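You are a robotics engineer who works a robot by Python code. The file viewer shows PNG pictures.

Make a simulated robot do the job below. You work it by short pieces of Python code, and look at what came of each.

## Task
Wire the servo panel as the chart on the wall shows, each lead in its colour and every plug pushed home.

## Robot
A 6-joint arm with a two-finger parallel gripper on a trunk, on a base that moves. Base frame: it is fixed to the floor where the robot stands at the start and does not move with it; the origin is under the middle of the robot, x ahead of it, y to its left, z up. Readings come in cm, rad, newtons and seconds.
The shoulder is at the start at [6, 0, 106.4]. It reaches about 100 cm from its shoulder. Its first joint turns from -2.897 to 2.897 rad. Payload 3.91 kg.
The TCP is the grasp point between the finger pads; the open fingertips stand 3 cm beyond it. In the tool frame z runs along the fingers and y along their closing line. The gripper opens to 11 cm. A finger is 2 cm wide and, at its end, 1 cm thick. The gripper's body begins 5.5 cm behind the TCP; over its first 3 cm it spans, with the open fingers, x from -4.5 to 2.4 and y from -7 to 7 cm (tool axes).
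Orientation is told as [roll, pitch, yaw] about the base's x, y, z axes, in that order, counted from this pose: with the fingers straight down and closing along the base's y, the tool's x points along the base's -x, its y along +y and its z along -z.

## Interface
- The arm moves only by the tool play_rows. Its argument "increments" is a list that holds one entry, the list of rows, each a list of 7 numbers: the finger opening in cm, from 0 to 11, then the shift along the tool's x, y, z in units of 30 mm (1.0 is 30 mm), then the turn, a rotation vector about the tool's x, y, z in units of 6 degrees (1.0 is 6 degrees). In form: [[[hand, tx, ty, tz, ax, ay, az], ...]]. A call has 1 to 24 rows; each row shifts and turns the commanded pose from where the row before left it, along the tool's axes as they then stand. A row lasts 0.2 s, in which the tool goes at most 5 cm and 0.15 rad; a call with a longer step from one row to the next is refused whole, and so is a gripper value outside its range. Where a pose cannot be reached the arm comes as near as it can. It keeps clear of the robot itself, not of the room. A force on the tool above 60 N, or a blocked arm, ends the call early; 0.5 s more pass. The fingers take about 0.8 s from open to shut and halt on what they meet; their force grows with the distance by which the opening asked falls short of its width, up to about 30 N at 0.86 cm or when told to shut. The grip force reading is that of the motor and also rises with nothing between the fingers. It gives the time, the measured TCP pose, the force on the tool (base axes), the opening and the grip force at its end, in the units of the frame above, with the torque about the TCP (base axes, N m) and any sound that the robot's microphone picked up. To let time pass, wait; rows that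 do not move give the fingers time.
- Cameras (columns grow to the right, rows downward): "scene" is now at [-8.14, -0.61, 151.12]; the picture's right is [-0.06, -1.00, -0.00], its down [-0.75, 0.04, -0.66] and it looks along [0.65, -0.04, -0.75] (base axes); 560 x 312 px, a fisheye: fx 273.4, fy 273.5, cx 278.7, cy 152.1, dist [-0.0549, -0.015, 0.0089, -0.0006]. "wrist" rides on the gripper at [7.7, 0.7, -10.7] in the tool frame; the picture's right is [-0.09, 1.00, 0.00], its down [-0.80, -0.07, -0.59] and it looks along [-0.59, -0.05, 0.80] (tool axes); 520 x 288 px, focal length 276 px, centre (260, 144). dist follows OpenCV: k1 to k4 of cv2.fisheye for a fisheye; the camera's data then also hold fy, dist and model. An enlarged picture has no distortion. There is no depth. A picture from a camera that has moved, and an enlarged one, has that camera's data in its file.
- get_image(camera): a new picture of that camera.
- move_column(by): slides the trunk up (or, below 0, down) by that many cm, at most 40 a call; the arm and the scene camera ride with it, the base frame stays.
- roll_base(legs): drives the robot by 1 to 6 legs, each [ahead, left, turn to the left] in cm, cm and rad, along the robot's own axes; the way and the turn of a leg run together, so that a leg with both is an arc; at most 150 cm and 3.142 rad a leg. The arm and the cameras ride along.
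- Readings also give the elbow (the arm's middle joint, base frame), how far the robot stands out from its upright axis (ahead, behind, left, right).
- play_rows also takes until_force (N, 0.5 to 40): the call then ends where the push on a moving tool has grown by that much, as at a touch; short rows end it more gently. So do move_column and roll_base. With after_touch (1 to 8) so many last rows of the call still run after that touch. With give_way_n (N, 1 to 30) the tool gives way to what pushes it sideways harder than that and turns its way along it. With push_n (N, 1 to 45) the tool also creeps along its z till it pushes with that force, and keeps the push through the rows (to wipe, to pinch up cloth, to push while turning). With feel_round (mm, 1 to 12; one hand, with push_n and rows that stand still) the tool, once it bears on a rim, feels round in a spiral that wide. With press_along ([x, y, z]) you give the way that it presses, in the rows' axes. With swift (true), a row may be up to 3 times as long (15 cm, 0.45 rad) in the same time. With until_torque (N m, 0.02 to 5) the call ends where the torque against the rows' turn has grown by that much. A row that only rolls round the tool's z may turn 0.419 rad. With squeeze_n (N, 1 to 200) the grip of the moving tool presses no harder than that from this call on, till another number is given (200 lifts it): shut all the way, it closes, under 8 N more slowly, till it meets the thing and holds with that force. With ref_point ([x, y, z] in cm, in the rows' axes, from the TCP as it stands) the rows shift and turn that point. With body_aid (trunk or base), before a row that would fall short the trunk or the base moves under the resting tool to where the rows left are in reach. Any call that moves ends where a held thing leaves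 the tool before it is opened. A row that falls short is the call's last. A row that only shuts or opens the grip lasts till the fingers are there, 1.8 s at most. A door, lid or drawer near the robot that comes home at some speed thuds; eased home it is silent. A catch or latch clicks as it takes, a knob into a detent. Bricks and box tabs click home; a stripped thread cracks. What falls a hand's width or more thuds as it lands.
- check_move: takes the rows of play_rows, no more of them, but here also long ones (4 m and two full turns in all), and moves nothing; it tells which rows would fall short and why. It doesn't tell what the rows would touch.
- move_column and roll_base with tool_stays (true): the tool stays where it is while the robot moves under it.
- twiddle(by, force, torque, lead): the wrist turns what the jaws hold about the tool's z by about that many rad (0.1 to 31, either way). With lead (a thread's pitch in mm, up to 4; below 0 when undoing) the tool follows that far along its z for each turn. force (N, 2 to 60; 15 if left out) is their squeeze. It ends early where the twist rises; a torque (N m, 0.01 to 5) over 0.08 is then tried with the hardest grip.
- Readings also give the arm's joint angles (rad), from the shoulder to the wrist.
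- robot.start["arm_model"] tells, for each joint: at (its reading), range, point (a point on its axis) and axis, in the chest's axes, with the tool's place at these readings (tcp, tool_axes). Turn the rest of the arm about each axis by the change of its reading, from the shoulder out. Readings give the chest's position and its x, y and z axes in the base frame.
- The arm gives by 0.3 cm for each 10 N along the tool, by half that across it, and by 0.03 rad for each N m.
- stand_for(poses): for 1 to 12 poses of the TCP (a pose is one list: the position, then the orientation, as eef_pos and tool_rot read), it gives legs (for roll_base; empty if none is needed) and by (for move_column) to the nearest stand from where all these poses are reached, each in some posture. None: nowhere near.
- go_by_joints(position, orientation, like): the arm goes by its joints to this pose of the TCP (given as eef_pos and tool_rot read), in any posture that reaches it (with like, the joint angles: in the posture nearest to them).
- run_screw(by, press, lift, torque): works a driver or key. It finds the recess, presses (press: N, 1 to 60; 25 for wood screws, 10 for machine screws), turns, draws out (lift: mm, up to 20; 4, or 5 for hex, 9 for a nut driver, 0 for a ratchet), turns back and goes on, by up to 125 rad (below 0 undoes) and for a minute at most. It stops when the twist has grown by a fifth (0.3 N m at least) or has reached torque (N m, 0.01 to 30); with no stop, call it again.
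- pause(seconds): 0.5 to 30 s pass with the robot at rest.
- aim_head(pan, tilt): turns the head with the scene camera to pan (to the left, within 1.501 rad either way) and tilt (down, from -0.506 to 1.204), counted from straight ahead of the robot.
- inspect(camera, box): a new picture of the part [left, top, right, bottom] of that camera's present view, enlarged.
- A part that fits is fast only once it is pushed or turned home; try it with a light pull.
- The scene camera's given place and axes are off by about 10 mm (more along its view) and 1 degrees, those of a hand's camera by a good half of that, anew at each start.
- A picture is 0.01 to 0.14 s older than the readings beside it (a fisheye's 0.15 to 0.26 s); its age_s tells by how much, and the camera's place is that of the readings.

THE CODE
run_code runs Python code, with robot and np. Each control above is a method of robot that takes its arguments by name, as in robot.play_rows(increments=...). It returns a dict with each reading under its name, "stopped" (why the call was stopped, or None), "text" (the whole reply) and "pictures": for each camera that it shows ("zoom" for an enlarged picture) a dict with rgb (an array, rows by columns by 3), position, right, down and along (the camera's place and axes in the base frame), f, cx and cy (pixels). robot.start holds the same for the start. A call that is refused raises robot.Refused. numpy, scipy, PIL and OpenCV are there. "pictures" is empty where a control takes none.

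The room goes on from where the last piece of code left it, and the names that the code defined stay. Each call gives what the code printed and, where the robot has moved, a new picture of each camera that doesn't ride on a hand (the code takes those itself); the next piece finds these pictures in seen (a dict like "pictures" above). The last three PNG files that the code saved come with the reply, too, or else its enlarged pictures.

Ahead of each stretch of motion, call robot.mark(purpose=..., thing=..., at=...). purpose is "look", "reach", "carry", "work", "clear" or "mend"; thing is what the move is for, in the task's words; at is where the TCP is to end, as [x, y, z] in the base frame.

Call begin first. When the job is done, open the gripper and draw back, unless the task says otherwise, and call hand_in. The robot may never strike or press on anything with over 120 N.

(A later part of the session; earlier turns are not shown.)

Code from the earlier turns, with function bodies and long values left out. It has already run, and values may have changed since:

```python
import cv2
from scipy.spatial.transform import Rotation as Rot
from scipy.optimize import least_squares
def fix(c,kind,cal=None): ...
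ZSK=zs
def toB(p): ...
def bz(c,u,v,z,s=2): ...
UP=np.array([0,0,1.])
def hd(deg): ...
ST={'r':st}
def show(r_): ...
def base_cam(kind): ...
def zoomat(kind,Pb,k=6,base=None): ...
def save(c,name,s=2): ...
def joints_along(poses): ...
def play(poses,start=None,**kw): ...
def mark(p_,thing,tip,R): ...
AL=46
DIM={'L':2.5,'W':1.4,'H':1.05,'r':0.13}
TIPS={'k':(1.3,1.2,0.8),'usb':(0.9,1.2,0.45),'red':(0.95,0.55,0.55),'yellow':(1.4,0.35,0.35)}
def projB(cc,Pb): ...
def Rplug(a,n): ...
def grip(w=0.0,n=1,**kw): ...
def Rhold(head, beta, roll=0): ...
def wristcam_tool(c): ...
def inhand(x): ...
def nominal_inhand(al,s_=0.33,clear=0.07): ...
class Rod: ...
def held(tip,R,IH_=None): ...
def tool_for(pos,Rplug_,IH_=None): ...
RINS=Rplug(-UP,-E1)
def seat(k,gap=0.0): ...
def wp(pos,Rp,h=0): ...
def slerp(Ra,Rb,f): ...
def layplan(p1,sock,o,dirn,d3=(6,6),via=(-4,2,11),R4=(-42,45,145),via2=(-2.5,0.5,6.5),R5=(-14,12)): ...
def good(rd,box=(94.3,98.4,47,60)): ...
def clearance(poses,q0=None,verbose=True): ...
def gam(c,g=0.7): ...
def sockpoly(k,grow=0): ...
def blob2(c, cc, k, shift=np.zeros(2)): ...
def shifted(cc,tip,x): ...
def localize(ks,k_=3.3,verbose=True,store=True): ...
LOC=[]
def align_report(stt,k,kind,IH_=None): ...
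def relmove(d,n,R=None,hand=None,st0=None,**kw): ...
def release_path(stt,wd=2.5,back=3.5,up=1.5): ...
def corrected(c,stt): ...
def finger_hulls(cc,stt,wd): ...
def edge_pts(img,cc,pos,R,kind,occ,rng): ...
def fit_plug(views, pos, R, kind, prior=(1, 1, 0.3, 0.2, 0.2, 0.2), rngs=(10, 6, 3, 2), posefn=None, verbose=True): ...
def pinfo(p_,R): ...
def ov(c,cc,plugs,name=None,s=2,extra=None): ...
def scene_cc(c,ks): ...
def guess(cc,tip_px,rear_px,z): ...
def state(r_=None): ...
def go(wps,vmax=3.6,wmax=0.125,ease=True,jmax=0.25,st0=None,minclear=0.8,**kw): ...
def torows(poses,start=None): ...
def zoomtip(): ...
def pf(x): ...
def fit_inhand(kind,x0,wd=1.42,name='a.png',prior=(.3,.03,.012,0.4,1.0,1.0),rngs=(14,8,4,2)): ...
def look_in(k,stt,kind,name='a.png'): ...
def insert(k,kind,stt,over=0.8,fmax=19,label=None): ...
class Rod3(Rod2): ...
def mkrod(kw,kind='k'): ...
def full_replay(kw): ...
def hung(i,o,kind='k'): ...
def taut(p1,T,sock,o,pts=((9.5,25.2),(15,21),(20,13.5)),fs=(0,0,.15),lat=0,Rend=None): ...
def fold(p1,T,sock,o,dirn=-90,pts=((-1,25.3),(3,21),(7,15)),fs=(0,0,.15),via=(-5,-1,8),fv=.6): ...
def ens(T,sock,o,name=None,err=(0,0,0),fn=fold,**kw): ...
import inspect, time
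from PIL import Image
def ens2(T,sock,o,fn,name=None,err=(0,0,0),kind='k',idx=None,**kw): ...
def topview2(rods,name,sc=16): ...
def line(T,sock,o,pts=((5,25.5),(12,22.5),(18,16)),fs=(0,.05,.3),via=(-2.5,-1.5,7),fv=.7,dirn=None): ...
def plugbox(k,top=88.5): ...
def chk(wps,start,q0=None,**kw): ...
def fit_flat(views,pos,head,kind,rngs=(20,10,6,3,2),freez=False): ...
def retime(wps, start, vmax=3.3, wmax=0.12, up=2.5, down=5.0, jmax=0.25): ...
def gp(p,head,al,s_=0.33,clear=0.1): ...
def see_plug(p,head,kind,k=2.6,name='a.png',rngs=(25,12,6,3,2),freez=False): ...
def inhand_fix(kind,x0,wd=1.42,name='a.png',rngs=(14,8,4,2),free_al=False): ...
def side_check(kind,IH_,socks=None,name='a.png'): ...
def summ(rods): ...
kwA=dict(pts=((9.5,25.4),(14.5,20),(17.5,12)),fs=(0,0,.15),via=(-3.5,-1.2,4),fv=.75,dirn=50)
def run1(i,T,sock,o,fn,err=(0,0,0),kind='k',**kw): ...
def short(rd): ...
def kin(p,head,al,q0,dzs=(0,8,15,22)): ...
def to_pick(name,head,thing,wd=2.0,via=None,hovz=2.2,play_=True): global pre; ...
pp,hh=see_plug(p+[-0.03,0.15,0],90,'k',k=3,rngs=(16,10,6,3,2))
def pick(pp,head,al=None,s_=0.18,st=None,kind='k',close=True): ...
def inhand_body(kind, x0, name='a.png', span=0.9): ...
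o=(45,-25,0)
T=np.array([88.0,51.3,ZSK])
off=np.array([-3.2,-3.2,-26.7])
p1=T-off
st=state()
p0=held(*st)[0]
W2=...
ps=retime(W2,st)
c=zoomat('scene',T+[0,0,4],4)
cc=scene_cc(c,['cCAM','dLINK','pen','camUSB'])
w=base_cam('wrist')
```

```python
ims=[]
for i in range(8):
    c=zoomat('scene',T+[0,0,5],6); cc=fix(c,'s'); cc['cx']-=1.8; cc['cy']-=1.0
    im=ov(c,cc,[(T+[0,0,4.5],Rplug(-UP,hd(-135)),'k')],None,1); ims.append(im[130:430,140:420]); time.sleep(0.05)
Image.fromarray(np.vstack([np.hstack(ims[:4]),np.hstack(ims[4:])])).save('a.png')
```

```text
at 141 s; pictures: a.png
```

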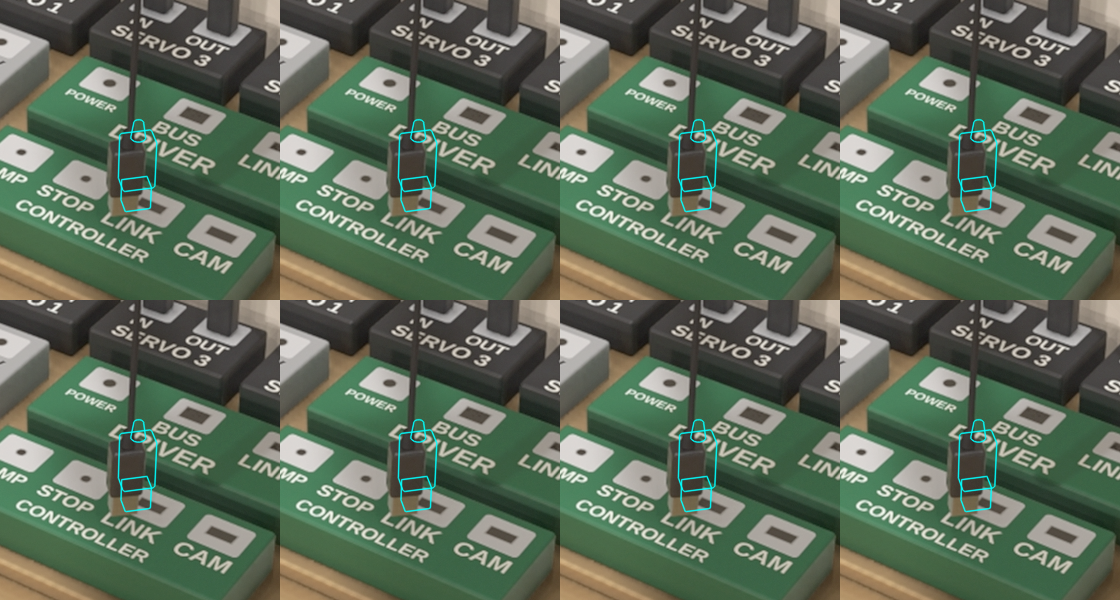

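```python
ims=[]
show(robot.pause(seconds=1.5))
for i in range(8):
    c=zoomat('scene',T+[0,0,5],6); cc=fix(c,'s'); cc['cx']-=1.8; cc['cy']-=1.0
    im=ov(c,cc,[(T+[0,0,4.5],Rplug(-UP,hd(-135)),'k')],None,1); ims.append(im[130:430,140:420])
Image.fromarray(np.vstack([np.hstack(ims[:4]),np.hstack(ims[4:])])).save('a.png')
```

```text
t=142.7 tip [ 91.49  54.77 112.31] z [ 0.662  0.655 -0.365] y [ 0.704 -0.71   0.001] F [-0.3 -0.3 -0.2] w 1.38 gf 29.9 q [1.54 0.28 1.19 0.97 0.88 2.06] stop: None
    ['mean force: [0.04, -0.17, -0.32]']
at 143 s; pictures: scene, a.png
```

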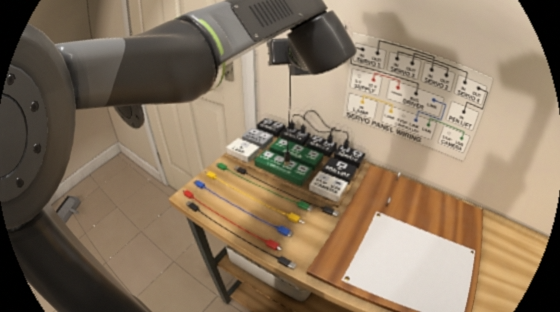

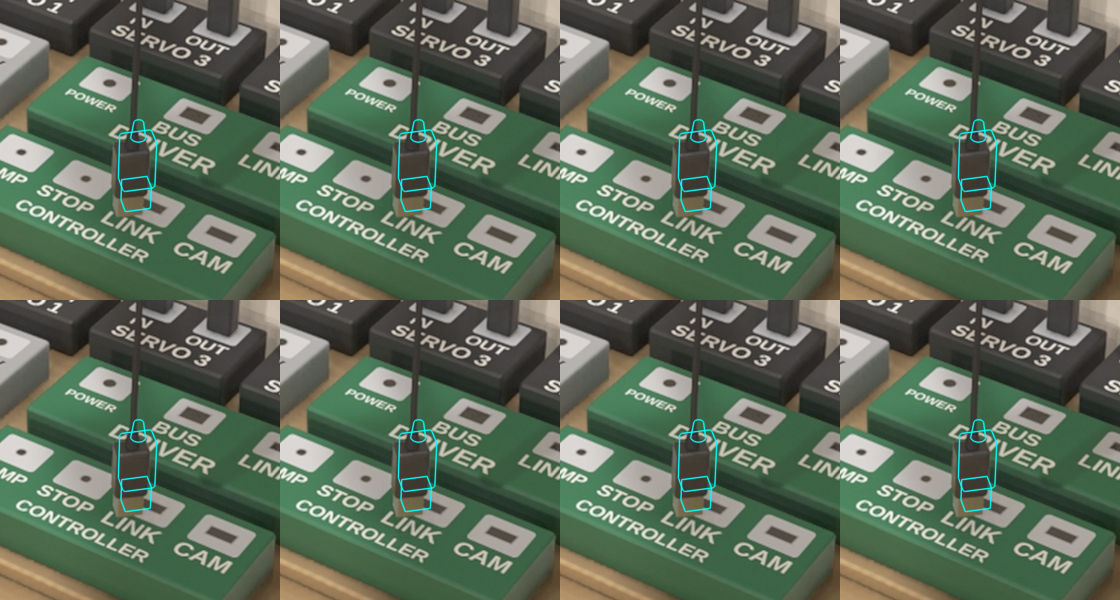

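```python
def land(T,sock,o,p1,kw,dz=0.2,RE=None):
    st=state(); L_=line(T,sock,o,**kw); u=hd(kw['dirn'])
    W3=[wp(p1+u*0.7+[0,0,dz],Rhold(*o))]+L_[:4]+[wp(seat(sock)+[-1.4,0,2.3],RINS),wp(seat(sock)+[0,0,2.15],RINS)]
    ps=retime(W3,st,vmax=2.8,wmax=0.13,up=3,down=3); assert joints_along(ps); w_=clearance(ps); assert min(v[0] for v in w_.values())>1.2
    return play(ps,st)
kwA['dirn']=47
r=land(T,'s1out',o,p1,kwA)
stt=localize(['s1in','s1out','5V','12V'])
align_report(stt,'s1out','k'); look_in('s1out',stt,'k'); save(base_cam('wrist'),'w.png')
save(zoomat('scene',[93,54,84],4),'b.png',2)
```

```text
rows 30 ik ok True limit hit False min [ 1.08  0.28  1.03 -0.73  0.53  0.98] max [1.54 0.82 1.22 1.07 0.88 2.06] max step [0.04 0.05 0.05 0.13 0.04 0.1 ]
clearance {'cam': (5.5, [104.5, 65.4, 86.6]), 'body': (5.7, [100.7, 64.3, 91.2]), 'wrist': (9.6, [100.9, 64.4, 90.3]), 'fore': (10.8, [105.0, 65.4, 86.5])}
t=150.2 tip [104.93  65.69  86.34] z [ 0.721 -0.002 -0.693] y [-0.     1.    -0.003] F [ 0.4 -0.3  0.1] w 1.38 gf 30.0 q [ 1.08  0.81  1.17 -0.72  0.53  1.  ] stop: None
    ["joints allow a turn about the tool's z of: [1.92, -4.014]"]
    err [-0.13  0.24 -0.24] [-0.003  0.003  0.003]
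   s1in [12.8 -3.2] 0.98 
   s1out [13. -3.] 0.98 
   shift [-0.02  -0.238  0.044] [ 0.2  0.  -0.1] sd [0.055 0.013 0.026] res [ 0.1  0.1 -0.2 -0.1]
tip - socket [-0.118  0.162  0.66 ] axis [-0.003 -0.003 -1.   ] w [ 0.003 -1.     0.003]
at 150 s; pictures: scene, a.png, w.png, b.png
```

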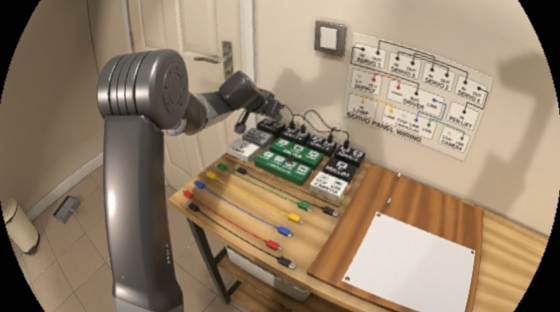

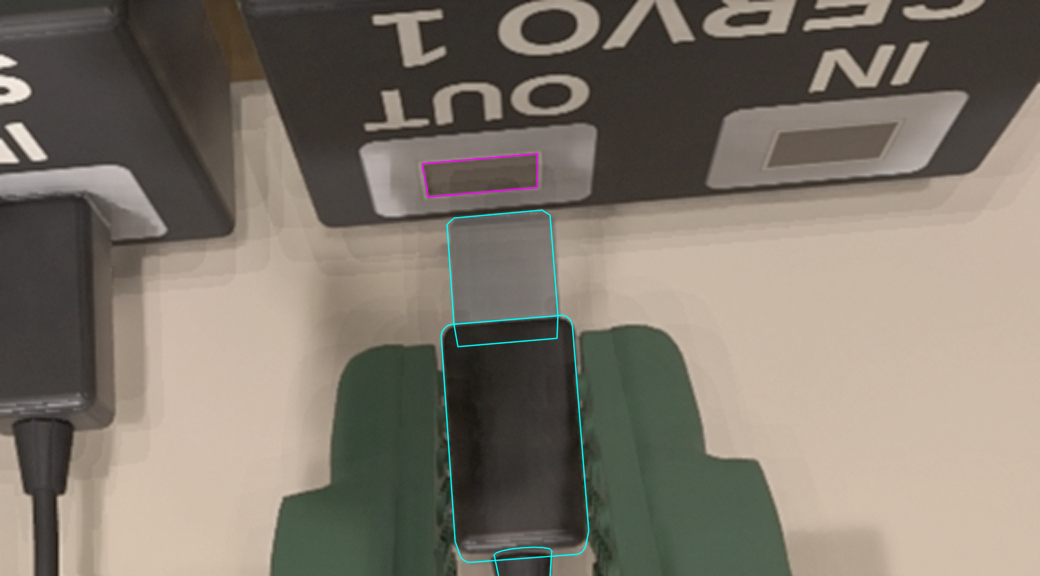

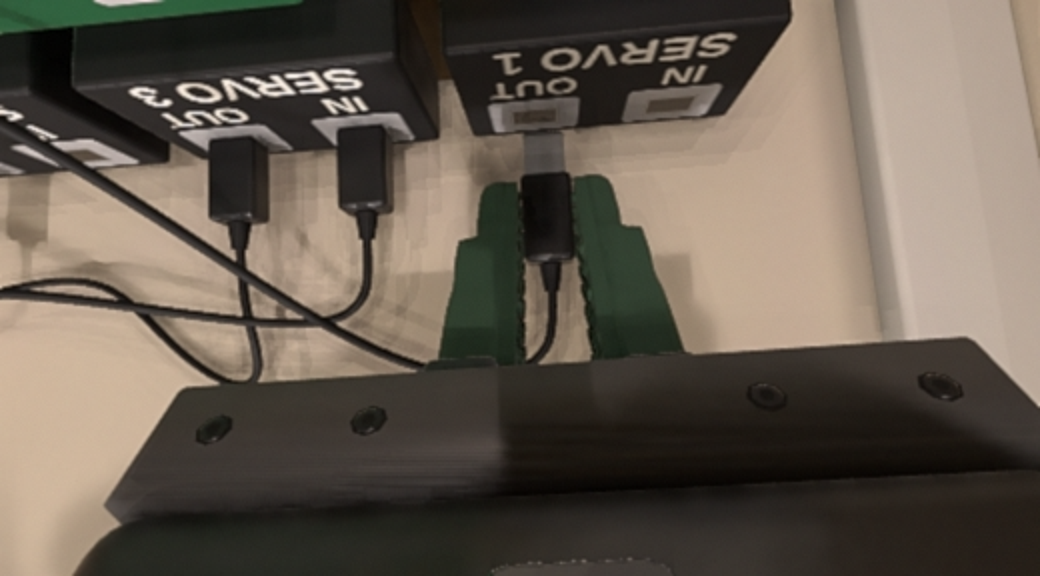

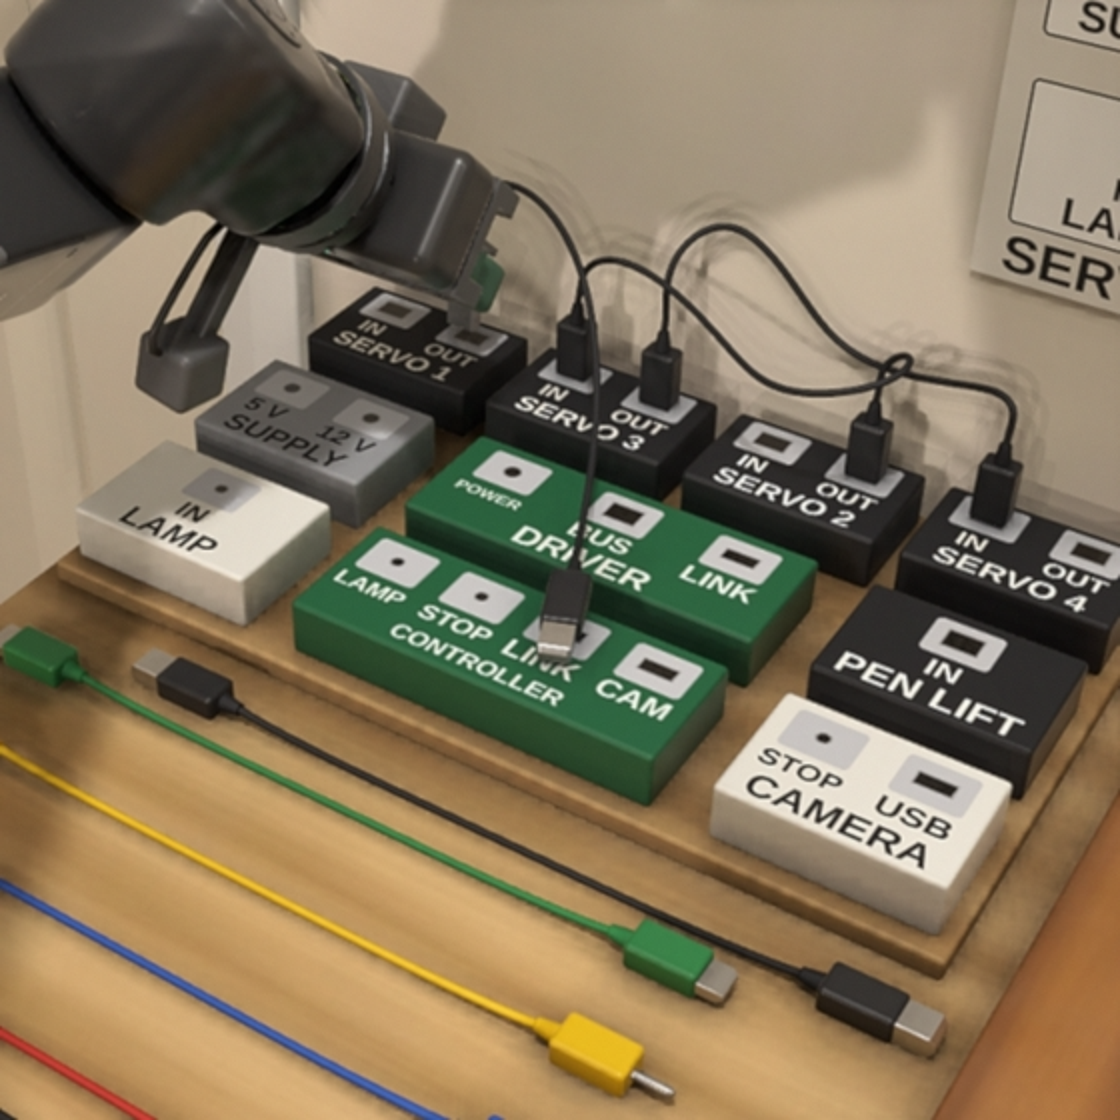

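```python
def localize2(ks,plugs,stt0=None,verbose=True):
    # sockets plus seated plugs as landmarks
    stt=localize(ks,verbose=False); L=LOC[-1]; tip,R=state(); W_=base_cam('wrist'); M=[]
    for k,kind in plugs:
        c=zoomat('wrist',seat(k),3.3,W_); cc=corrected(c,stt); rt,dn=toB(np.array(cc['right'])),toB(np.array(cc['down'])); p0=seat(k)
        occ=finger_hulls(cc,stt,1.5); TIPS['none']=(0.01,0.1,0.1)
        p_,R_=fit_plug([(c,cc,occ,1)],p0,RINS,'none',prior=(1,1,1,1,1,1),rngs=(8,4,2),posefn=lambda x:(p0+rt*x[0]+dn*x[1],RINS),verbose=False)
        M.append((k,c,fix(c,'w'),projB(cc,p_)[0]))
        if verbose: print('   plug',k,(p_-p0).round(3))
    def cen2(cc,k):
        p_=projB(cc,sockpoly(k)); x,y=p_.T; cr=x*np.roll(y,-1)-np.roll(x,-1)*y; return np.array([((x+np.roll(x,-1))*cr).sum(),((y+np.roll(y,-1))*cr).sum()])/(3*cr.sum())
    f=lambda x: np.concatenate([(cen2(shifted(cc,tip,x),k)-b)/0.6 for k,c,cc,b in L]+[(projB(shifted(cc,tip,x),seat(k))[0]-b)/[1.2,4] for k,c,cc,b in M]+[x[:3]/0.15,x[3:]/0.003])
    so=least_squares(f,np.zeros(6),loss='soft_l1',x_scale=[.1]*3+[.003]*3); sd=np.sqrt(np.diag(np.linalg.inv(so.jac.T@so.jac)))
    print('   n',len(L),len(M),'shift',so.x[:3].round(3),(so.x[3:]*1000).round(1),'sd',sd[:3].round(3),'res',so.fun[:-6].round(1))
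    return tip+so.x[:3],Rot.from_rotvec(so.x[3:]).as_matrix()@R
stt=localize2(['s1in','s1out'],[('s3in','k'),('s3out','k')]); align_report(stt,'s1out','k')
```

```text
plug s3in [-0.002 -0.027 -0.007]
   plug s3out [0.001 0.01  0.   ]
   n 2 2 shift [-0.02  -0.236  0.044] [-0.   0.  -0.5] sd [0.033 0.011 0.018] res [ 0.1  0.1 -0.3 -0.1  1.2  0.1 -0.5 -0. ]
tip - socket [-0.157 -0.006  0.69 ] axis [-0.003 -0.003 -1.   ] w [ 0.003 -1.     0.003]
at 150 s; pictures: 487_zoom.png, 490_zoom.png, 491_zoom.png
```

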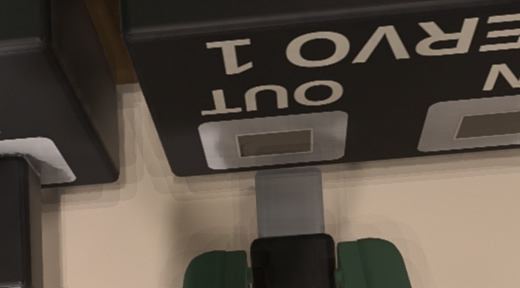

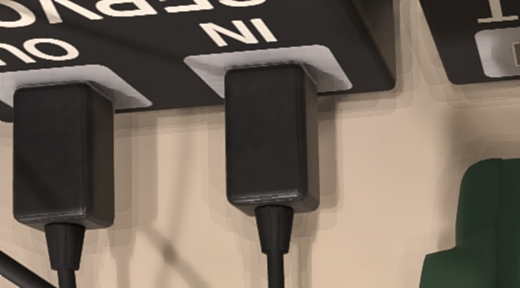

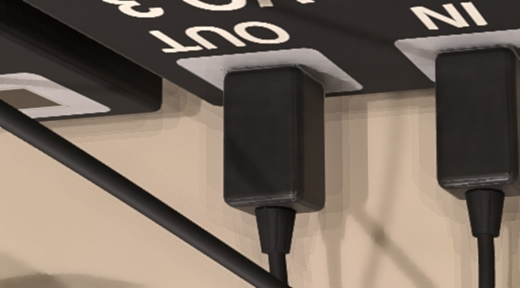

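```python
src=inspect.getsource(localize2).replace("tip,R=state(); W_=base_cam('wrist')","W_=base_cam('wrist'); tip,R=cstate(W_)")
exec(src)
stt=localize2(['s1in','s1out'],[('s3in','k'),('s3out','k')]); d=align_report(stt,'s1out','k')
assert abs(d[1]-0.162)<0.04 and abs(d[0]+0.118)<0.06
r=insert('s1out','k',stt,label='black lead, plug into SERVO 1 OUT')
stt=localize2(['s1in'],[('s3in','k'),('s3out','k')])
align_report(stt,'s1out','k'); look_in('s1out',stt,'k')
c=zoomat('scene',[92,52,84],6); save(c,'b.png',2)
```

```text
plug s3in [-0.002 -0.026 -0.007]
   plug s3out [0.001 0.01  0.   ]
   n 2 2 shift [-0.019 -0.236  0.044] [-0.   0.  -0.5] sd [0.033 0.011 0.018] res [ 0.1  0.1 -0.3 -0.1  1.2  0.1 -0.5 -0. ]
tip - socket [-0.117  0.164  0.659] axis [-0.003 -0.003 -1.   ] w [ 0.003 -1.     0.003]
tip - socket [-0.117  0.164  0.659] axis [-0.003 -0.003 -1.   ] w [ 0.003 -1.     0.003]
t=153.1 tip [105.    65.34  84.54] z [ 0.719  0.003 -0.695] y [-0.002  1.     0.001] F [-1.2  2.9  0.4] w 1.38 gf 29.9 q [ 1.09  0.83  1.19 -0.77  0.49  1.05] stop: None
    ["joints allow a turn about the tool's z of: [1.92, -4.014]", 'heard: snap']
   plug s3in [ 0.001  0.044 -0.013]
   plug s3out [ 0.004  0.099 -0.013]
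   n 1 2 shift [-0.118 -0.072 -0.081] [-0.4 -0.  -0.7] sd [0.033 0.012 0.019] res [-0.1 -0.1  0.7  0.1 -0.6  0.1]
tip - socket [ 0.025 -0.026 -1.302] axis [-0.002  0.001 -1.   ] w [ 0.003 -1.    -0.001]
at 153 s; pictures: scene, a.png, b.png
```

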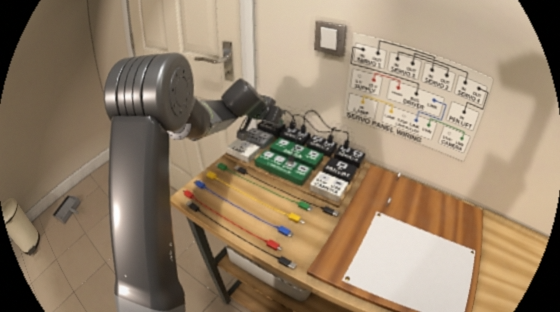

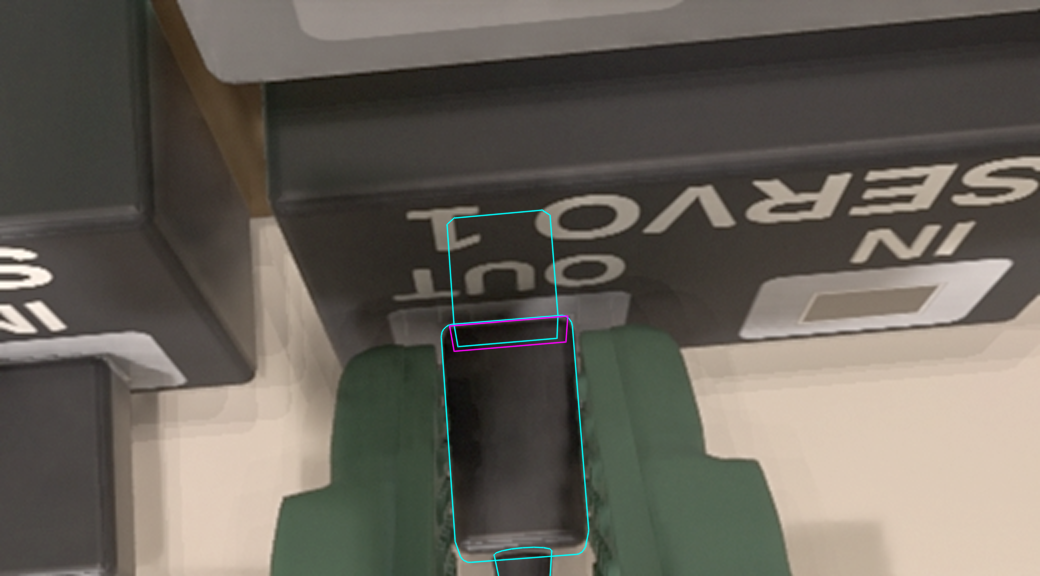

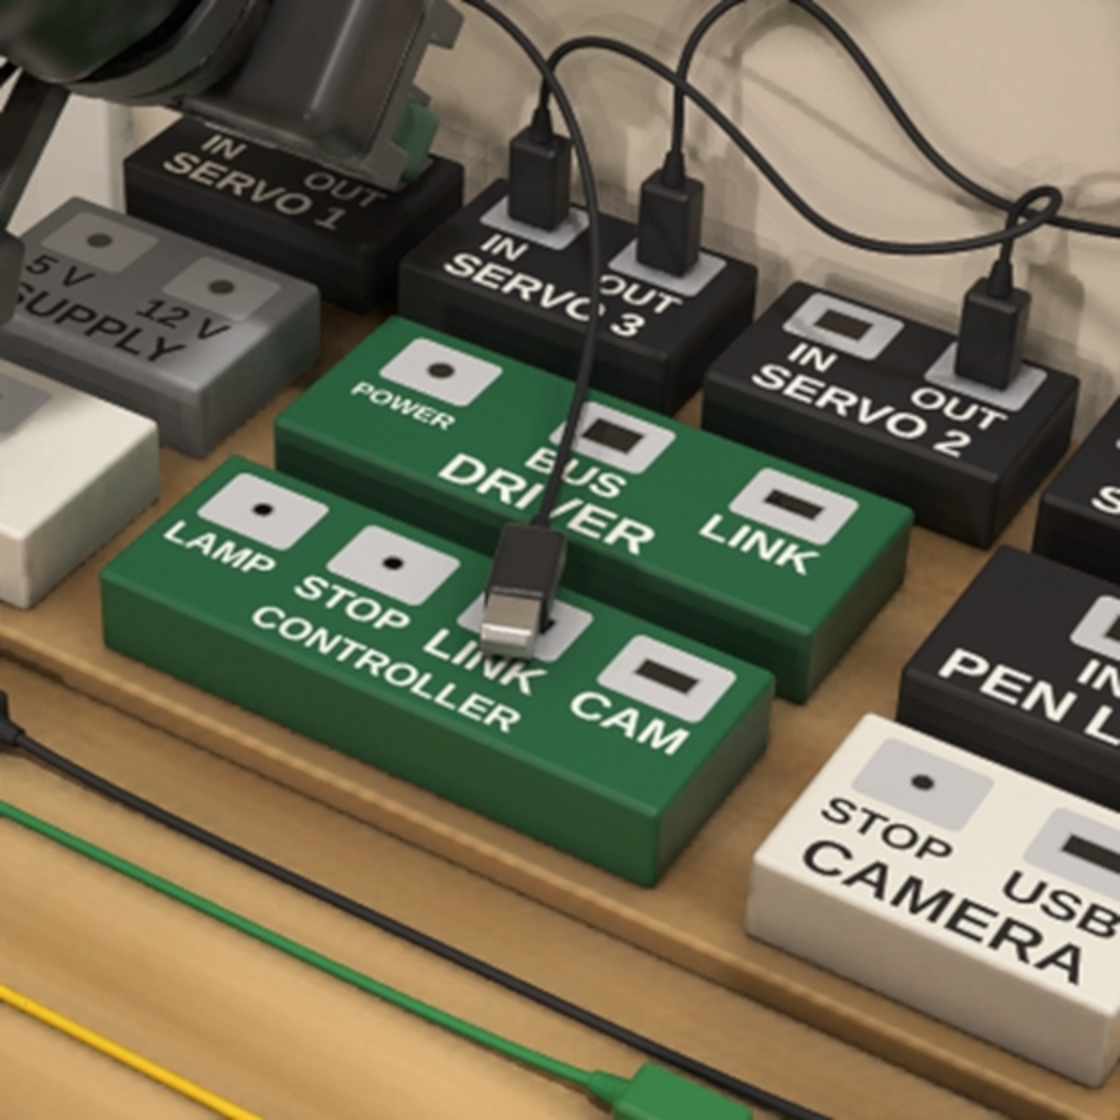

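```python
STT_DONE=stt
cc=scene_cc(c,['POWER','dLINK','cCAM','cSTOP','cLAMP'])
zb=ZSK+DIM['H']/2
p_,R_=guess(cc,(508,640),(535,545),zb); h0=np.degrees(np.arctan2(R_[1,0],R_[0,0])); print(p_,h0)
pA,RA=fit_flat([(c,cc,[],1)],p_,h0,'k',rngs=(10,6,3,2))
p2,R2=fit_plug([(c,cc,[],1)],pA,RA,'k',prior=(1,1,.1,.2,.2,.2),rngs=(4,3,2))
im=ov(c,cc,[(pA,RA,'k')],None,4); u,v=(projB(cc,pA)[0]*4).astype(int); im2=ov(c,cc,[(p2,R2,'k')],None,4)
Image.fromarray(np.hstack([im[v-250:v+250,u-250:u+250],im2[v-250:v+250,u-250:u+250]])).save('a.png')
for head,al in [(-150,68),(-145,64),(-140,62),(-130,56),(-125,53),(-120,50),(-115,48)]: kin(pA,head,al,[1.2,1.03,0.84,-0.69,1.59,-1.1])
```

```text
scene shift [-1.1 -0.3] 5
[91.096 52.274 83.873] -159.28186220389637
fit n [50] rms 0.35 pos [91.02 52.25 83.87] head -159.0 pitch -0.0 roll 0.0
fit n [52] rms 0.27 pos [91.11 52.29 83.88] head -159.2 pitch 3.0 roll 2.6
[91.  52.3] -150 68 [ 0.71 -0.08  1.85] [ 0.82 -0.08  1.68] [ 0.86 -0.08  1.55] [ 0.88 -0.08  1.44] 3.3
[91.  52.3] -145 64 [ 0.67 -0.13  1.92] [ 0.77 -0.13  1.75] [ 0.82 -0.12  1.63] [ 0.83 -0.12  1.52] 2.5
[91.  52.3] -140 62 [ 0.66 -0.18  1.93] [ 0.76 -0.17  1.77] [ 0.81 -0.17  1.65] [ 0.81 -0.16  1.54] 2.5
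[91.  52.3] -130 56 [ 0.65 -0.29  1.97] [ 0.74 -0.28  1.82] [ 0.78 -0.27  1.7 ] [ 0.78 -0.27  1.61] 2.5
[91.  52.3] -125 53 [ 0.66 -0.36  1.98] [ 0.75 -0.34  1.83] [ 0.78 -0.33  1.72] [ 0.78 -0.33  1.62] 2.9
[91.  52.3] -120 50 [ 0.68 -0.42  1.97] [ 0.77 -0.4   1.83] [ 0.8  -0.39  1.72] [ 0.79 -0.39  1.63] 3.8
[91.  52.3] -115 48 [ 0.72 -0.48  1.94] [ 0.8  -0.46  1.8 ] [ 0.83 -0.45  1.7 ] [ 0.82 -0.44  1.61] 5.0
at 153 s; pictures: a.png
```

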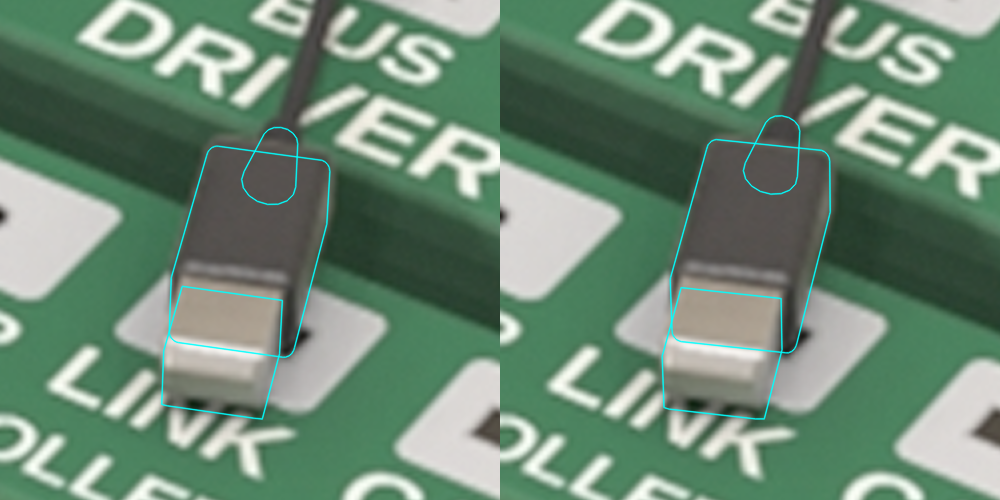

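```python
w=base_cam('wrist'); cw=corrected(w,STT_DONE)
ex=[]
for (u,v) in [(760,160),(830,230),(900,247),(970,243),(1040,222)]:
    ray=np.array([bz(cc,u,v,z) for z in (86,87,88,89,90,91)]); print((u,v),ray[:, :2].round(1).tolist()); ex.append(ray)
im=cv2.resize(gam(w),None,fx=4,fy=4,interpolation=cv2.INTER_CUBIC).copy()
for ray in ex:
    q=projB(cw,ray)*4
    for j,(a,b) in enumerate(q): cv2.circle(im,(int(a),int(b)),3,(0,255,255) if j!=2 else (255,0,0),-1)
    cv2.polylines(im,[q.astype(np.int32)],False,(0,255,255),1)
Image.fromarray(im[300:850,0:1000]).save('a.png')
```

```text
(760, 160) [[107.2, 54.8], [105.7, 54.1], [104.2, 53.4], [102.7, 52.7], [101.3, 52.1], [99.8, 51.4]]
Traceback (most recent call last):
  File "code129", line 4, in <module>
    ray=np.array([bz(cc,u,v,z) for z in (86,87,88,89,90,91)]); print((u,v),ray[:, :2].round(1).tolist()); ex.append(ray)
                  ~~^^^^^^^^^^
  File "code12", line 7, in bz
    def bz(c,u,v,z,s=2): return toB(onz(c,u/s,v/s,z))
                                    ~~~^^^^^^^^^^^^^
  File "code3", line 18, in onz
    o,d=ray(c,u,v); return o+d*(z-o[2])/d[2]
        ~~~^^^^^^^
TypeError: 'numpy.ndarray' object is not callable
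at 153 s; pictures: none, as the robot has not moved
```

```python
import linecache, ast
s3=''.join(linecache.getlines('code3')); 
for n_ in ast.parse(s3).body:
    if isinstance(n_,ast.FunctionDef) and n_.name=='ray': print(ast.get_source_segment(s3,n_)); exec(ast.get_source_segment(s3,n_))
# any later definition of it?
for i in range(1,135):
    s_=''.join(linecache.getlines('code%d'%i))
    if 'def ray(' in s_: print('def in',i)
ex=[]
for (u,v) in [(760,160),(830,230),(900,247),(970,243),(1040,222)]:
    ry=np.array([bz(cc,u,v,z) for z in (86,87,88,89,90,91)]); print((u,v),ry[:, :2].round(1).tolist()); ex.append(ry)
im=cv2.resize(gam(w),None,fx=4,fy=4,interpolation=cv2.INTER_CUBIC).copy()
for ry in ex:
    q=projB(cw,ry)*4
    for j,(a,b) in enumerate(q): cv2.circle(im,(int(a),int(b)),3,(0,255,255) if j!=2 else (255,0,0),-1)
    cv2.polylines(im,[q.astype(np.int32)],False,(0,255,255),1)
Image.fromarray(im[300:850,0:1000]).save('a.png')
```

```text
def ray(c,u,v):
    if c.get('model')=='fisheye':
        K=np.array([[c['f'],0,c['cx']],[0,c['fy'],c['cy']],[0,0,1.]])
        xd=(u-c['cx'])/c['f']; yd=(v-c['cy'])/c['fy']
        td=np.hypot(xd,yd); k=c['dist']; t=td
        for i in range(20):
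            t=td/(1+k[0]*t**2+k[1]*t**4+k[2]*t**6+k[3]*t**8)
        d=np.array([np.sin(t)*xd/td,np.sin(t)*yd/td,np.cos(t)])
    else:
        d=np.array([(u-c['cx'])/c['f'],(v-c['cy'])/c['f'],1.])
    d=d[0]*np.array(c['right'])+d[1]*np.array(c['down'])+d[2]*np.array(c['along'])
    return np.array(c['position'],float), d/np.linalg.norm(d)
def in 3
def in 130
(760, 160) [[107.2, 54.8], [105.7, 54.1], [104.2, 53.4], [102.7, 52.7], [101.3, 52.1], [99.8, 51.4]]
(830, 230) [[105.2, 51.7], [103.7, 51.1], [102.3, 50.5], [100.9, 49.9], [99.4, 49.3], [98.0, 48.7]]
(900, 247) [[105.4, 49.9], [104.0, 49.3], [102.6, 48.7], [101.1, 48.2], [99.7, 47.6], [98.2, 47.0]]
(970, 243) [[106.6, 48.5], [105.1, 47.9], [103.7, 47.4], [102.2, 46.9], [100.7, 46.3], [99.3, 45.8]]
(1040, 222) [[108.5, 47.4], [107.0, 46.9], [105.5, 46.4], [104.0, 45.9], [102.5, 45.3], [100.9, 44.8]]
at 153 s; pictures: a.png
```

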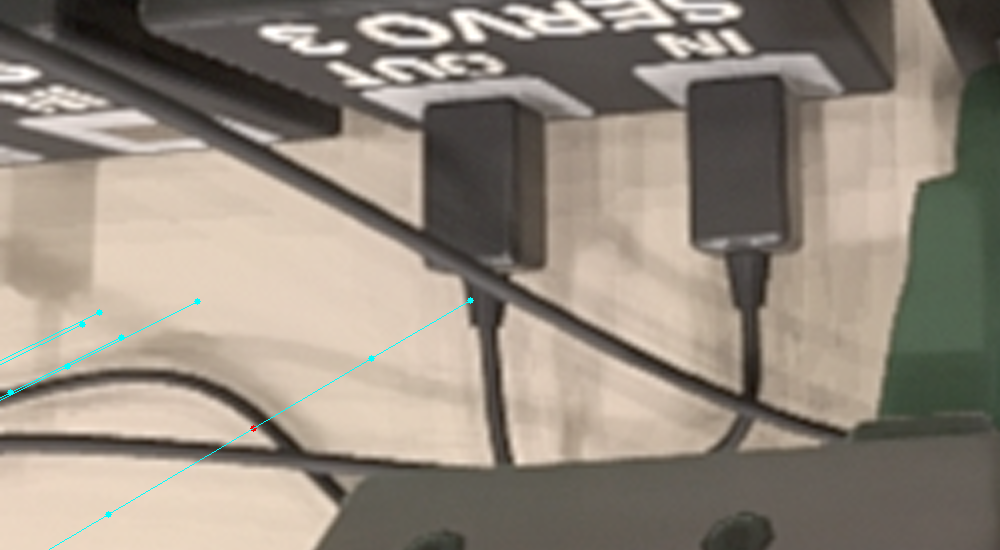

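```python
pA=np.array([91.2,52.33,zb])
pre,w1=release_path(STT_DONE); ST['hand']=2.5
tS,RS=gp(pA,-151,69)
W=[w1,(np.array([95,61.5,91]),slerp(STT_DONE[1],RS,.45),2.5),(tS+[0.2,1.2,4.6],slerp(STT_DONE[1],RS,.92),2.5),(tS+[0,0,2.2],RS,2.5)]
ps=pre+retime(W,pre[-1][:2],vmax=3.4,wmax=0.125,up=2,down=3.5)
assert joints_along(ps); w_=clearance(ps); assert min(v[0] for v in w_.values())>1.2
mark('reach','black lead (SERVO 1 OUT to SERVO 2 IN), second plug',*gp(pA,-118,50))
r=play(ps,STT_DONE)
stt=localize(['cLAMP','cSTOP','cCAM','POWER','BUS','dLINK','camSTOP','lampIN'])
def see_plug2(p,head,kind,stt,k=2.6,name='a.png',rngs=(25,12,6,3,2)):
    Z=zoomat('wrist',p,k); cc=corrected(Z,stt); occ=finger_hulls(cc,stt,ST['r']['gripper_width'])
    pp,Rp=fit_flat([(Z,cc,occ,1)],p,head,kind,rngs=rngs); ov(Z,cc,[(pp,Rp,kind)],name); ST['view']=(Z,cc,occ,1)
    return pp,np.degrees(np.arctan2(Rp[1,0],Rp[0,0]))
pp,hh=see_plug2(pA,-159,'k2',stt); save(base_cam('wrist'),'w.png')
```

```text
rows 18 ik ok True limit hit False min [ 1.06  0.67  0.68 -0.77  0.48 -0.21] max [ 1.26  0.94  1.24 -0.06  1.88  1.05] max step [0.03 0.07 0.07 0.2  0.15 0.23]
clearance {'cam': (3.1, [105.0, 65.4, 84.1]), 'body': (4.9, [105.0, 65.4, 84.1]), 'wrist': (3.4, [90.9, 52.2, 86.0]), 'fore': (5.8, [90.9, 52.2, 86.0])}
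t=157.6 tip [90.88 52.08 86.01] z [-0.311 -0.173 -0.934] y [-0.483  0.875 -0.001] F [ 0.4 -0.1  0.3] w 2.48 gf 0.0 q [ 1.25  0.93  0.68 -0.07  1.88 -0.2 ] stop: None
    ["joints allow a turn about the tool's z of: [3.142, -2.793]"]
    err [-0.01 -0.09  0.  ] [-0.001  0.001 -0.002]
   cLAMP [1.3 3.9] 1.28 
   cSTOP [-29.5  12.6] 0.63 REJ
   cCAM [1.2 3.8] 1.05 
   POWER [6.5 0.4] 0.32 REJ
   BUS not found
   dLINK [1.1 4. ] 1.04 
   camSTOP [-0.2  3.3] 1.3 
   lampIN [-11.6  36.3] 7.26 REJ
   shift [-0.057 -0.061 -0.048] [ 2.4 -0.5  0.1] sd [0.011 0.016 0.019] res [ 0.4 -0.2 -0.3 -0.  -0.7 -0.1  0.5  0.2]
fit n [83] rms 0.3 pos [91.1  52.29 83.87] head -159.1 pitch -0.0 roll 0.0
at 158 s; pictures: scene, a.png, w.png
```

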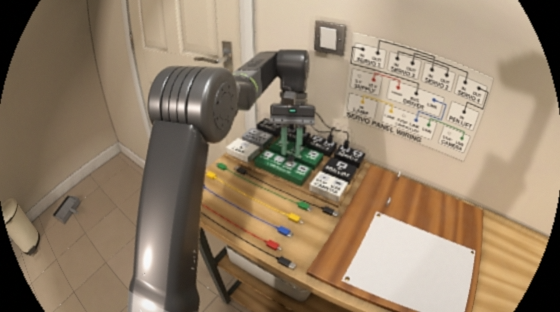

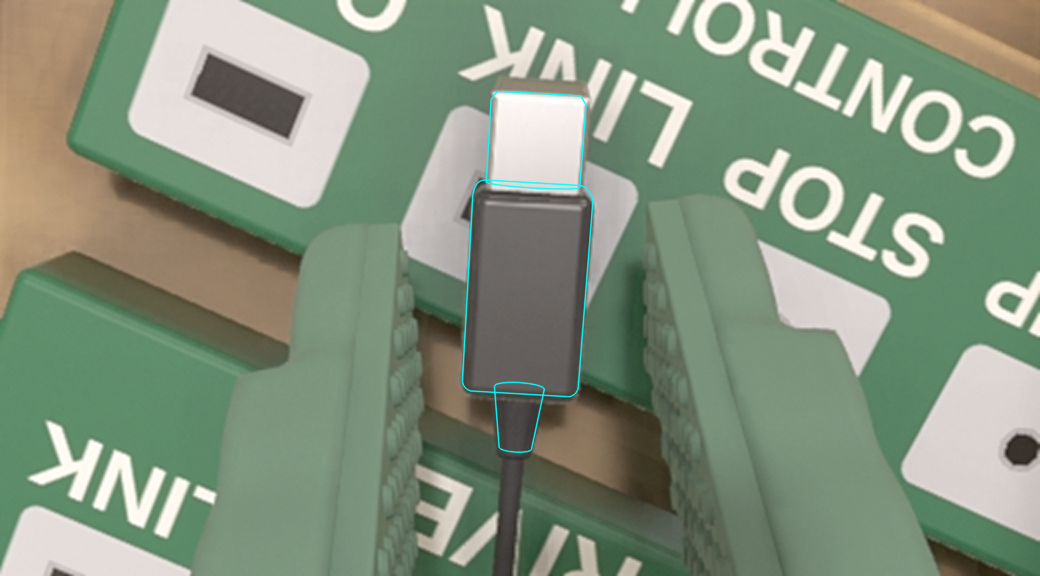

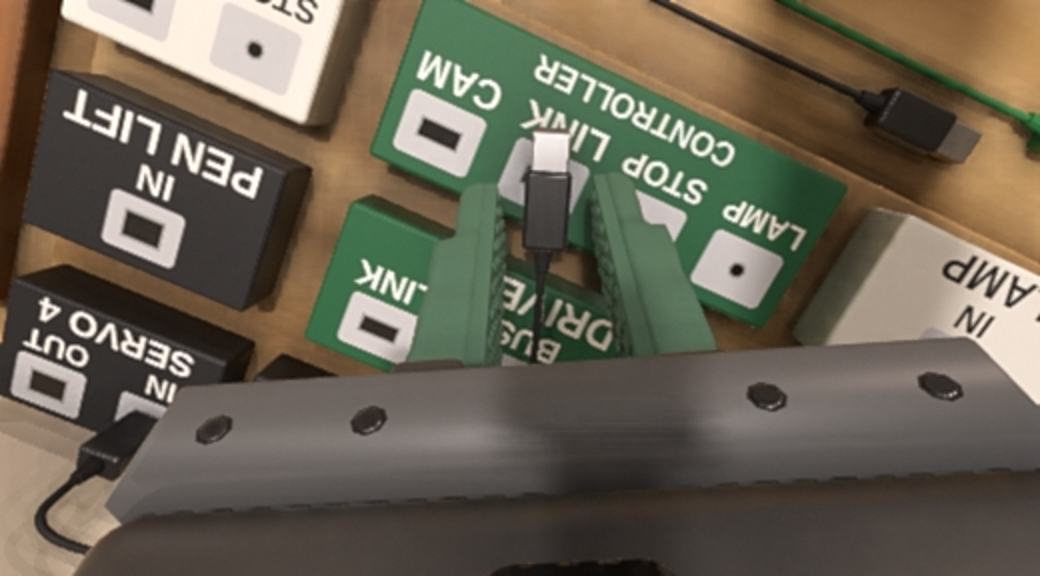

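```python
def straddle(pp,h0,al0,h1,al1,st,shift=0.0,n=8,wd=1.68,s_=0.35,c1=0.1):
    w0=ST['hand']; seq=[(gp(pp,h0,al0,s_,1.45),w0),(gp(pp,h0,al0,s_,0.85),w0),(gp(pp,h0,al0,s_,0.4),w0),(gp(pp,h0,al0-0.5,s_,0.18),wd)]
    f=(1-np.cos(np.linspace(0,np.pi,n+3)))[1:]/2; f=(f[1:-1]-f[0]*0)/f[-2]; p=np.array(pp,float); fp=0
    for x in f:
        h=h0+(h1-h0)*x; p=p+hd(h-90)*shift*(x-fp); fp=x; seq.append((gp(p,h,al0+(al1-al0)*x,s_,0.18+(c1-0.18)*x),wd))
    ps=[(a[0],a[1],h) for a,h in seq]; assert joints_along(ps); w_=clearance(ps); assert min(v[0] for v in w_.values())>0.8
    return ps,p
ps,pE=straddle(pp+[0.05,0.02,0],-151,69,-117,49,stt,shift=1.0)
print(np.abs(np.array(torows(ps,stt))[:,4:]).max(0))
r=play(ps,stt,until_force=4)
stt=localize(['cLAMP','cCAM','POWER','dLINK','camSTOP','pen','camUSB'],verbose=False)
p3,h3=see_plug2(pE,-124,'k2',stt,k=3.2)
print('rel to grasp',(Rplug(hd(-117),UP).T@(stt[0]-gp(p3,-117,49,0.33,0.0)[0])).round(2))
```

```text
rows 12 ik ok True limit hit False min [ 1.12  0.93  0.66 -0.45  1.84 -0.7 ] max [ 1.26  1.04  0.73 -0.07  1.96 -0.2 ] max step [0.02 0.02 0.02 0.06 0.03 0.08]
clearance {'cam': (12.9, [90.3, 52.7, 84.1]), 'body': (5.6, [90.3, 52.7, 84.1]), 'wrist': (2.7, [90.7, 52.4, 84.0]), 'fore': (5.6, [90.8, 52.3, 83.9])}
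[0.487 0.528 0.78 ]
t=160.5 tip [90.34 52.68 84.39] z [-0.299 -0.588 -0.752] y [-0.891  0.454  0.   ] F [ 0.4 -0.3 -0.5] w 1.68 gf 0.1 q [ 1.12  1.04  0.72 -0.45  1.96 -0.7 ] stop: None
    ["joints allow a turn about the tool's z of: [3.665, -2.269]"]
    err [-0.12 -0.02  0.04] [-0.003  0.004  0.001]
fit n [78] rms 0.48 pos [90.45 52.97 83.87] head -123.6 pitch -0.0 roll 0.0
rel to grasp [0.03 0.02 0.16]
at 161 s; pictures: scene, a.png
```

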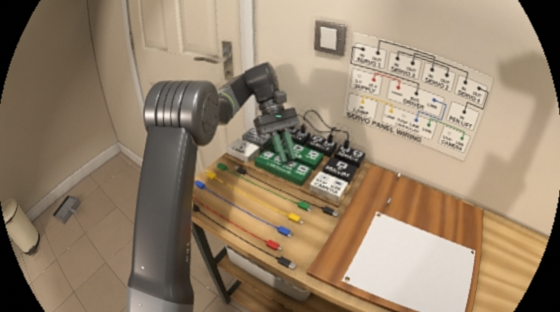

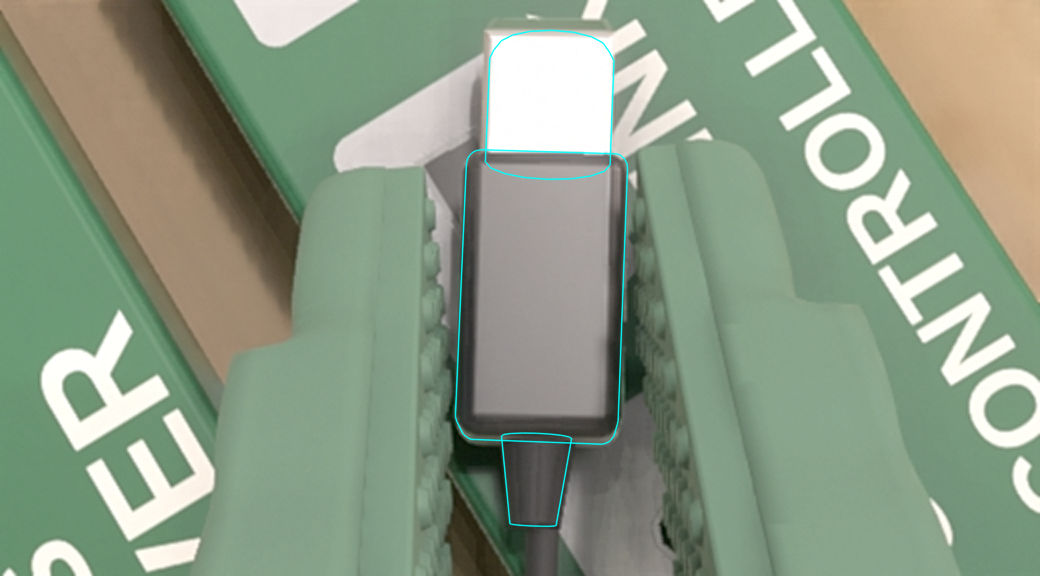

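```python
grip(0.0)
stt=localize(['cLAMP','cCAM','POWER','dLINK','camSTOP','pen','camUSB'],verbose=False)
Rz=stt[1]; al_=np.degrees(np.arcsin(-Rz[2,2])); clear_=stt[0][2]-np.cos(np.radians(al_))-ZSK; print(al_,clear_)
IH=inhand_body('k',nominal_inhand(al_,0.33,clear_))
```

```text
t=161.1 tip [90.41 52.75 84.3 ] z [-0.3   -0.587 -0.752] y [-0.891  0.454  0.001] F [ 0.4 -0.  -0.7] w 1.4 gf 29.5 q [ 1.12  1.04  0.72 -0.45  1.96 -0.7 ] stop: None
    ['mean force: [0.02, 0.17, -0.09]', "joints allow a turn about the tool's z of: [3.665, -2.269]"]
   cLAMP not found
48.605296834323305 0.20967124949808635
in hand [-0.42  0.    3.11 48.61  0.    0.  ] slid 0.09 score 183 finger corner behind face by 0.28
at 161 s; pictures: scene, a.png
```

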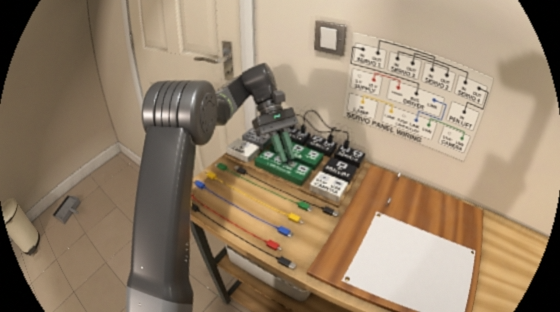

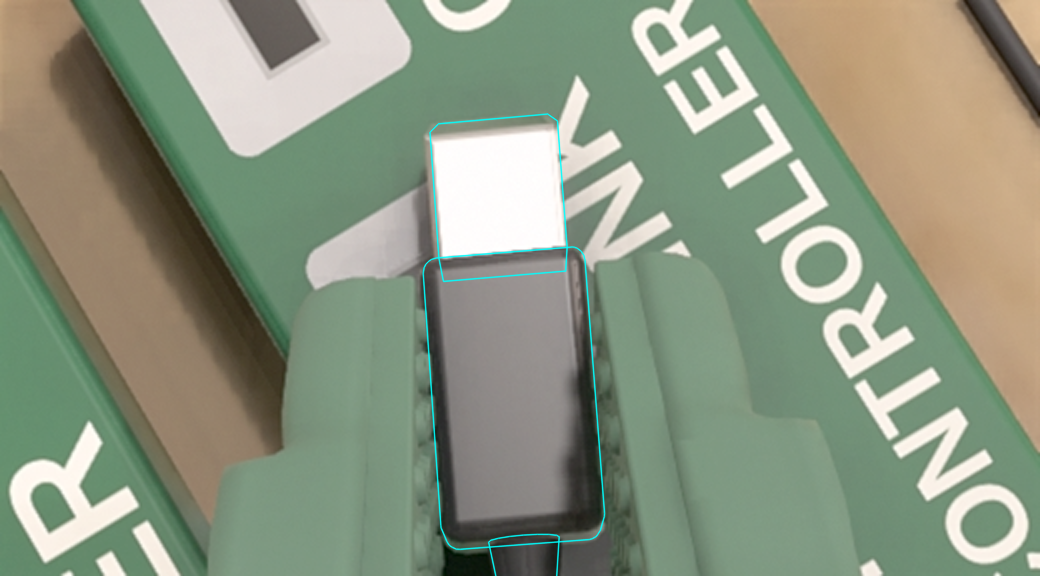

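```python
IH[:3]+=inhand(IH)[1][:,2]*0.03
st=stt; p0,Rp0=held(*st); S_=seat('s2in')
W=[wp(p0+[0.0,0.1,2.2],slerp(Rp0,RINS,.06)),wp([92,52.3,88.6],slerp(Rp0,RINS,.45)),wp([96.5,51.3,88.2],slerp(Rp0,RINS,.9)),wp(S_+[-4,0,2.3],RINS),wp(S_+[0,0,2.15],RINS)]
ps=retime(W,st,vmax=2.4,wmax=0.13,up=2.5,down=3.5); assert joints_along(ps); w_=clearance(ps); assert min(v[0] for v in w_.values())>1.2
mark('carry','black lead (SERVO 1 OUT to SERVO 2 IN), second plug',*W[-1][:2])
r=play(ps,st)
stt=localize2(['s2in','s4out','s1in','dLINK'],[('s2out','k'),('s3out','k'),('s3in','k'),('s4in','k')])
align_report(stt,'s2in','k'); look_in('s2in',stt,'k'); save(base_cam('wrist'),'w.png'); save(zoomat('scene',[103,54,86],4),'b.png',2)
```

```text
rows 20 ik ok True limit hit False min [ 1.12  0.54  0.72 -0.85  0.25 -0.7 ] max [ 1.32  1.04  1.54 -0.22  1.96  1.01] max step [0.03 0.06 0.07 0.22 0.15 0.25]
clearance {'cam': (4.8, [104.8, 51.0, 86.5]), 'body': (6.2, [90.3, 52.7, 84.7]), 'wrist': (5.1, [90.3, 52.7, 84.7]), 'fore': (9.2, [90.3, 52.7, 84.7])}
t=166.0 tip [104.71  51.04  86.67] z [ 0.753  0.003 -0.658] y [0.001 1.    0.005] F [ 0.4 -0.3  1.5] w 1.36 gf 30.2 q [ 1.31  0.71  1.36 -0.71  0.29  0.86] stop: None
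    ["joints allow a turn about the tool's z of: [2.094, -3.84]"]
    err [-0.1   0.06  0.04] [ 0.005 -0.002  0.001]
   plug s2out [-0.    -0.01   0.001]
   plug s3out [ 0.    -0.004  0.004]
   plug s3in [-0.001 -0.015  0.002]
   plug s4in [-0.003 -0.023 -0.019]
   n 2 4 shift [ 0.008 -0.297  0.008] [-0.1  0.2  0.2] sd [0.02  0.012 0.012] res [-0.5  0.1 -0.2 -0.1  0.3 -0.  -0.1 -0.1  0.3 -0.   1.   0.2]
tip - socket [-0.043 -0.056  0.912] axis [ 0.002  0.005 -1.   ] w [ 0.001 -1.    -0.005]
at 166 s; pictures: scene, a.png, w.png, b.png
```

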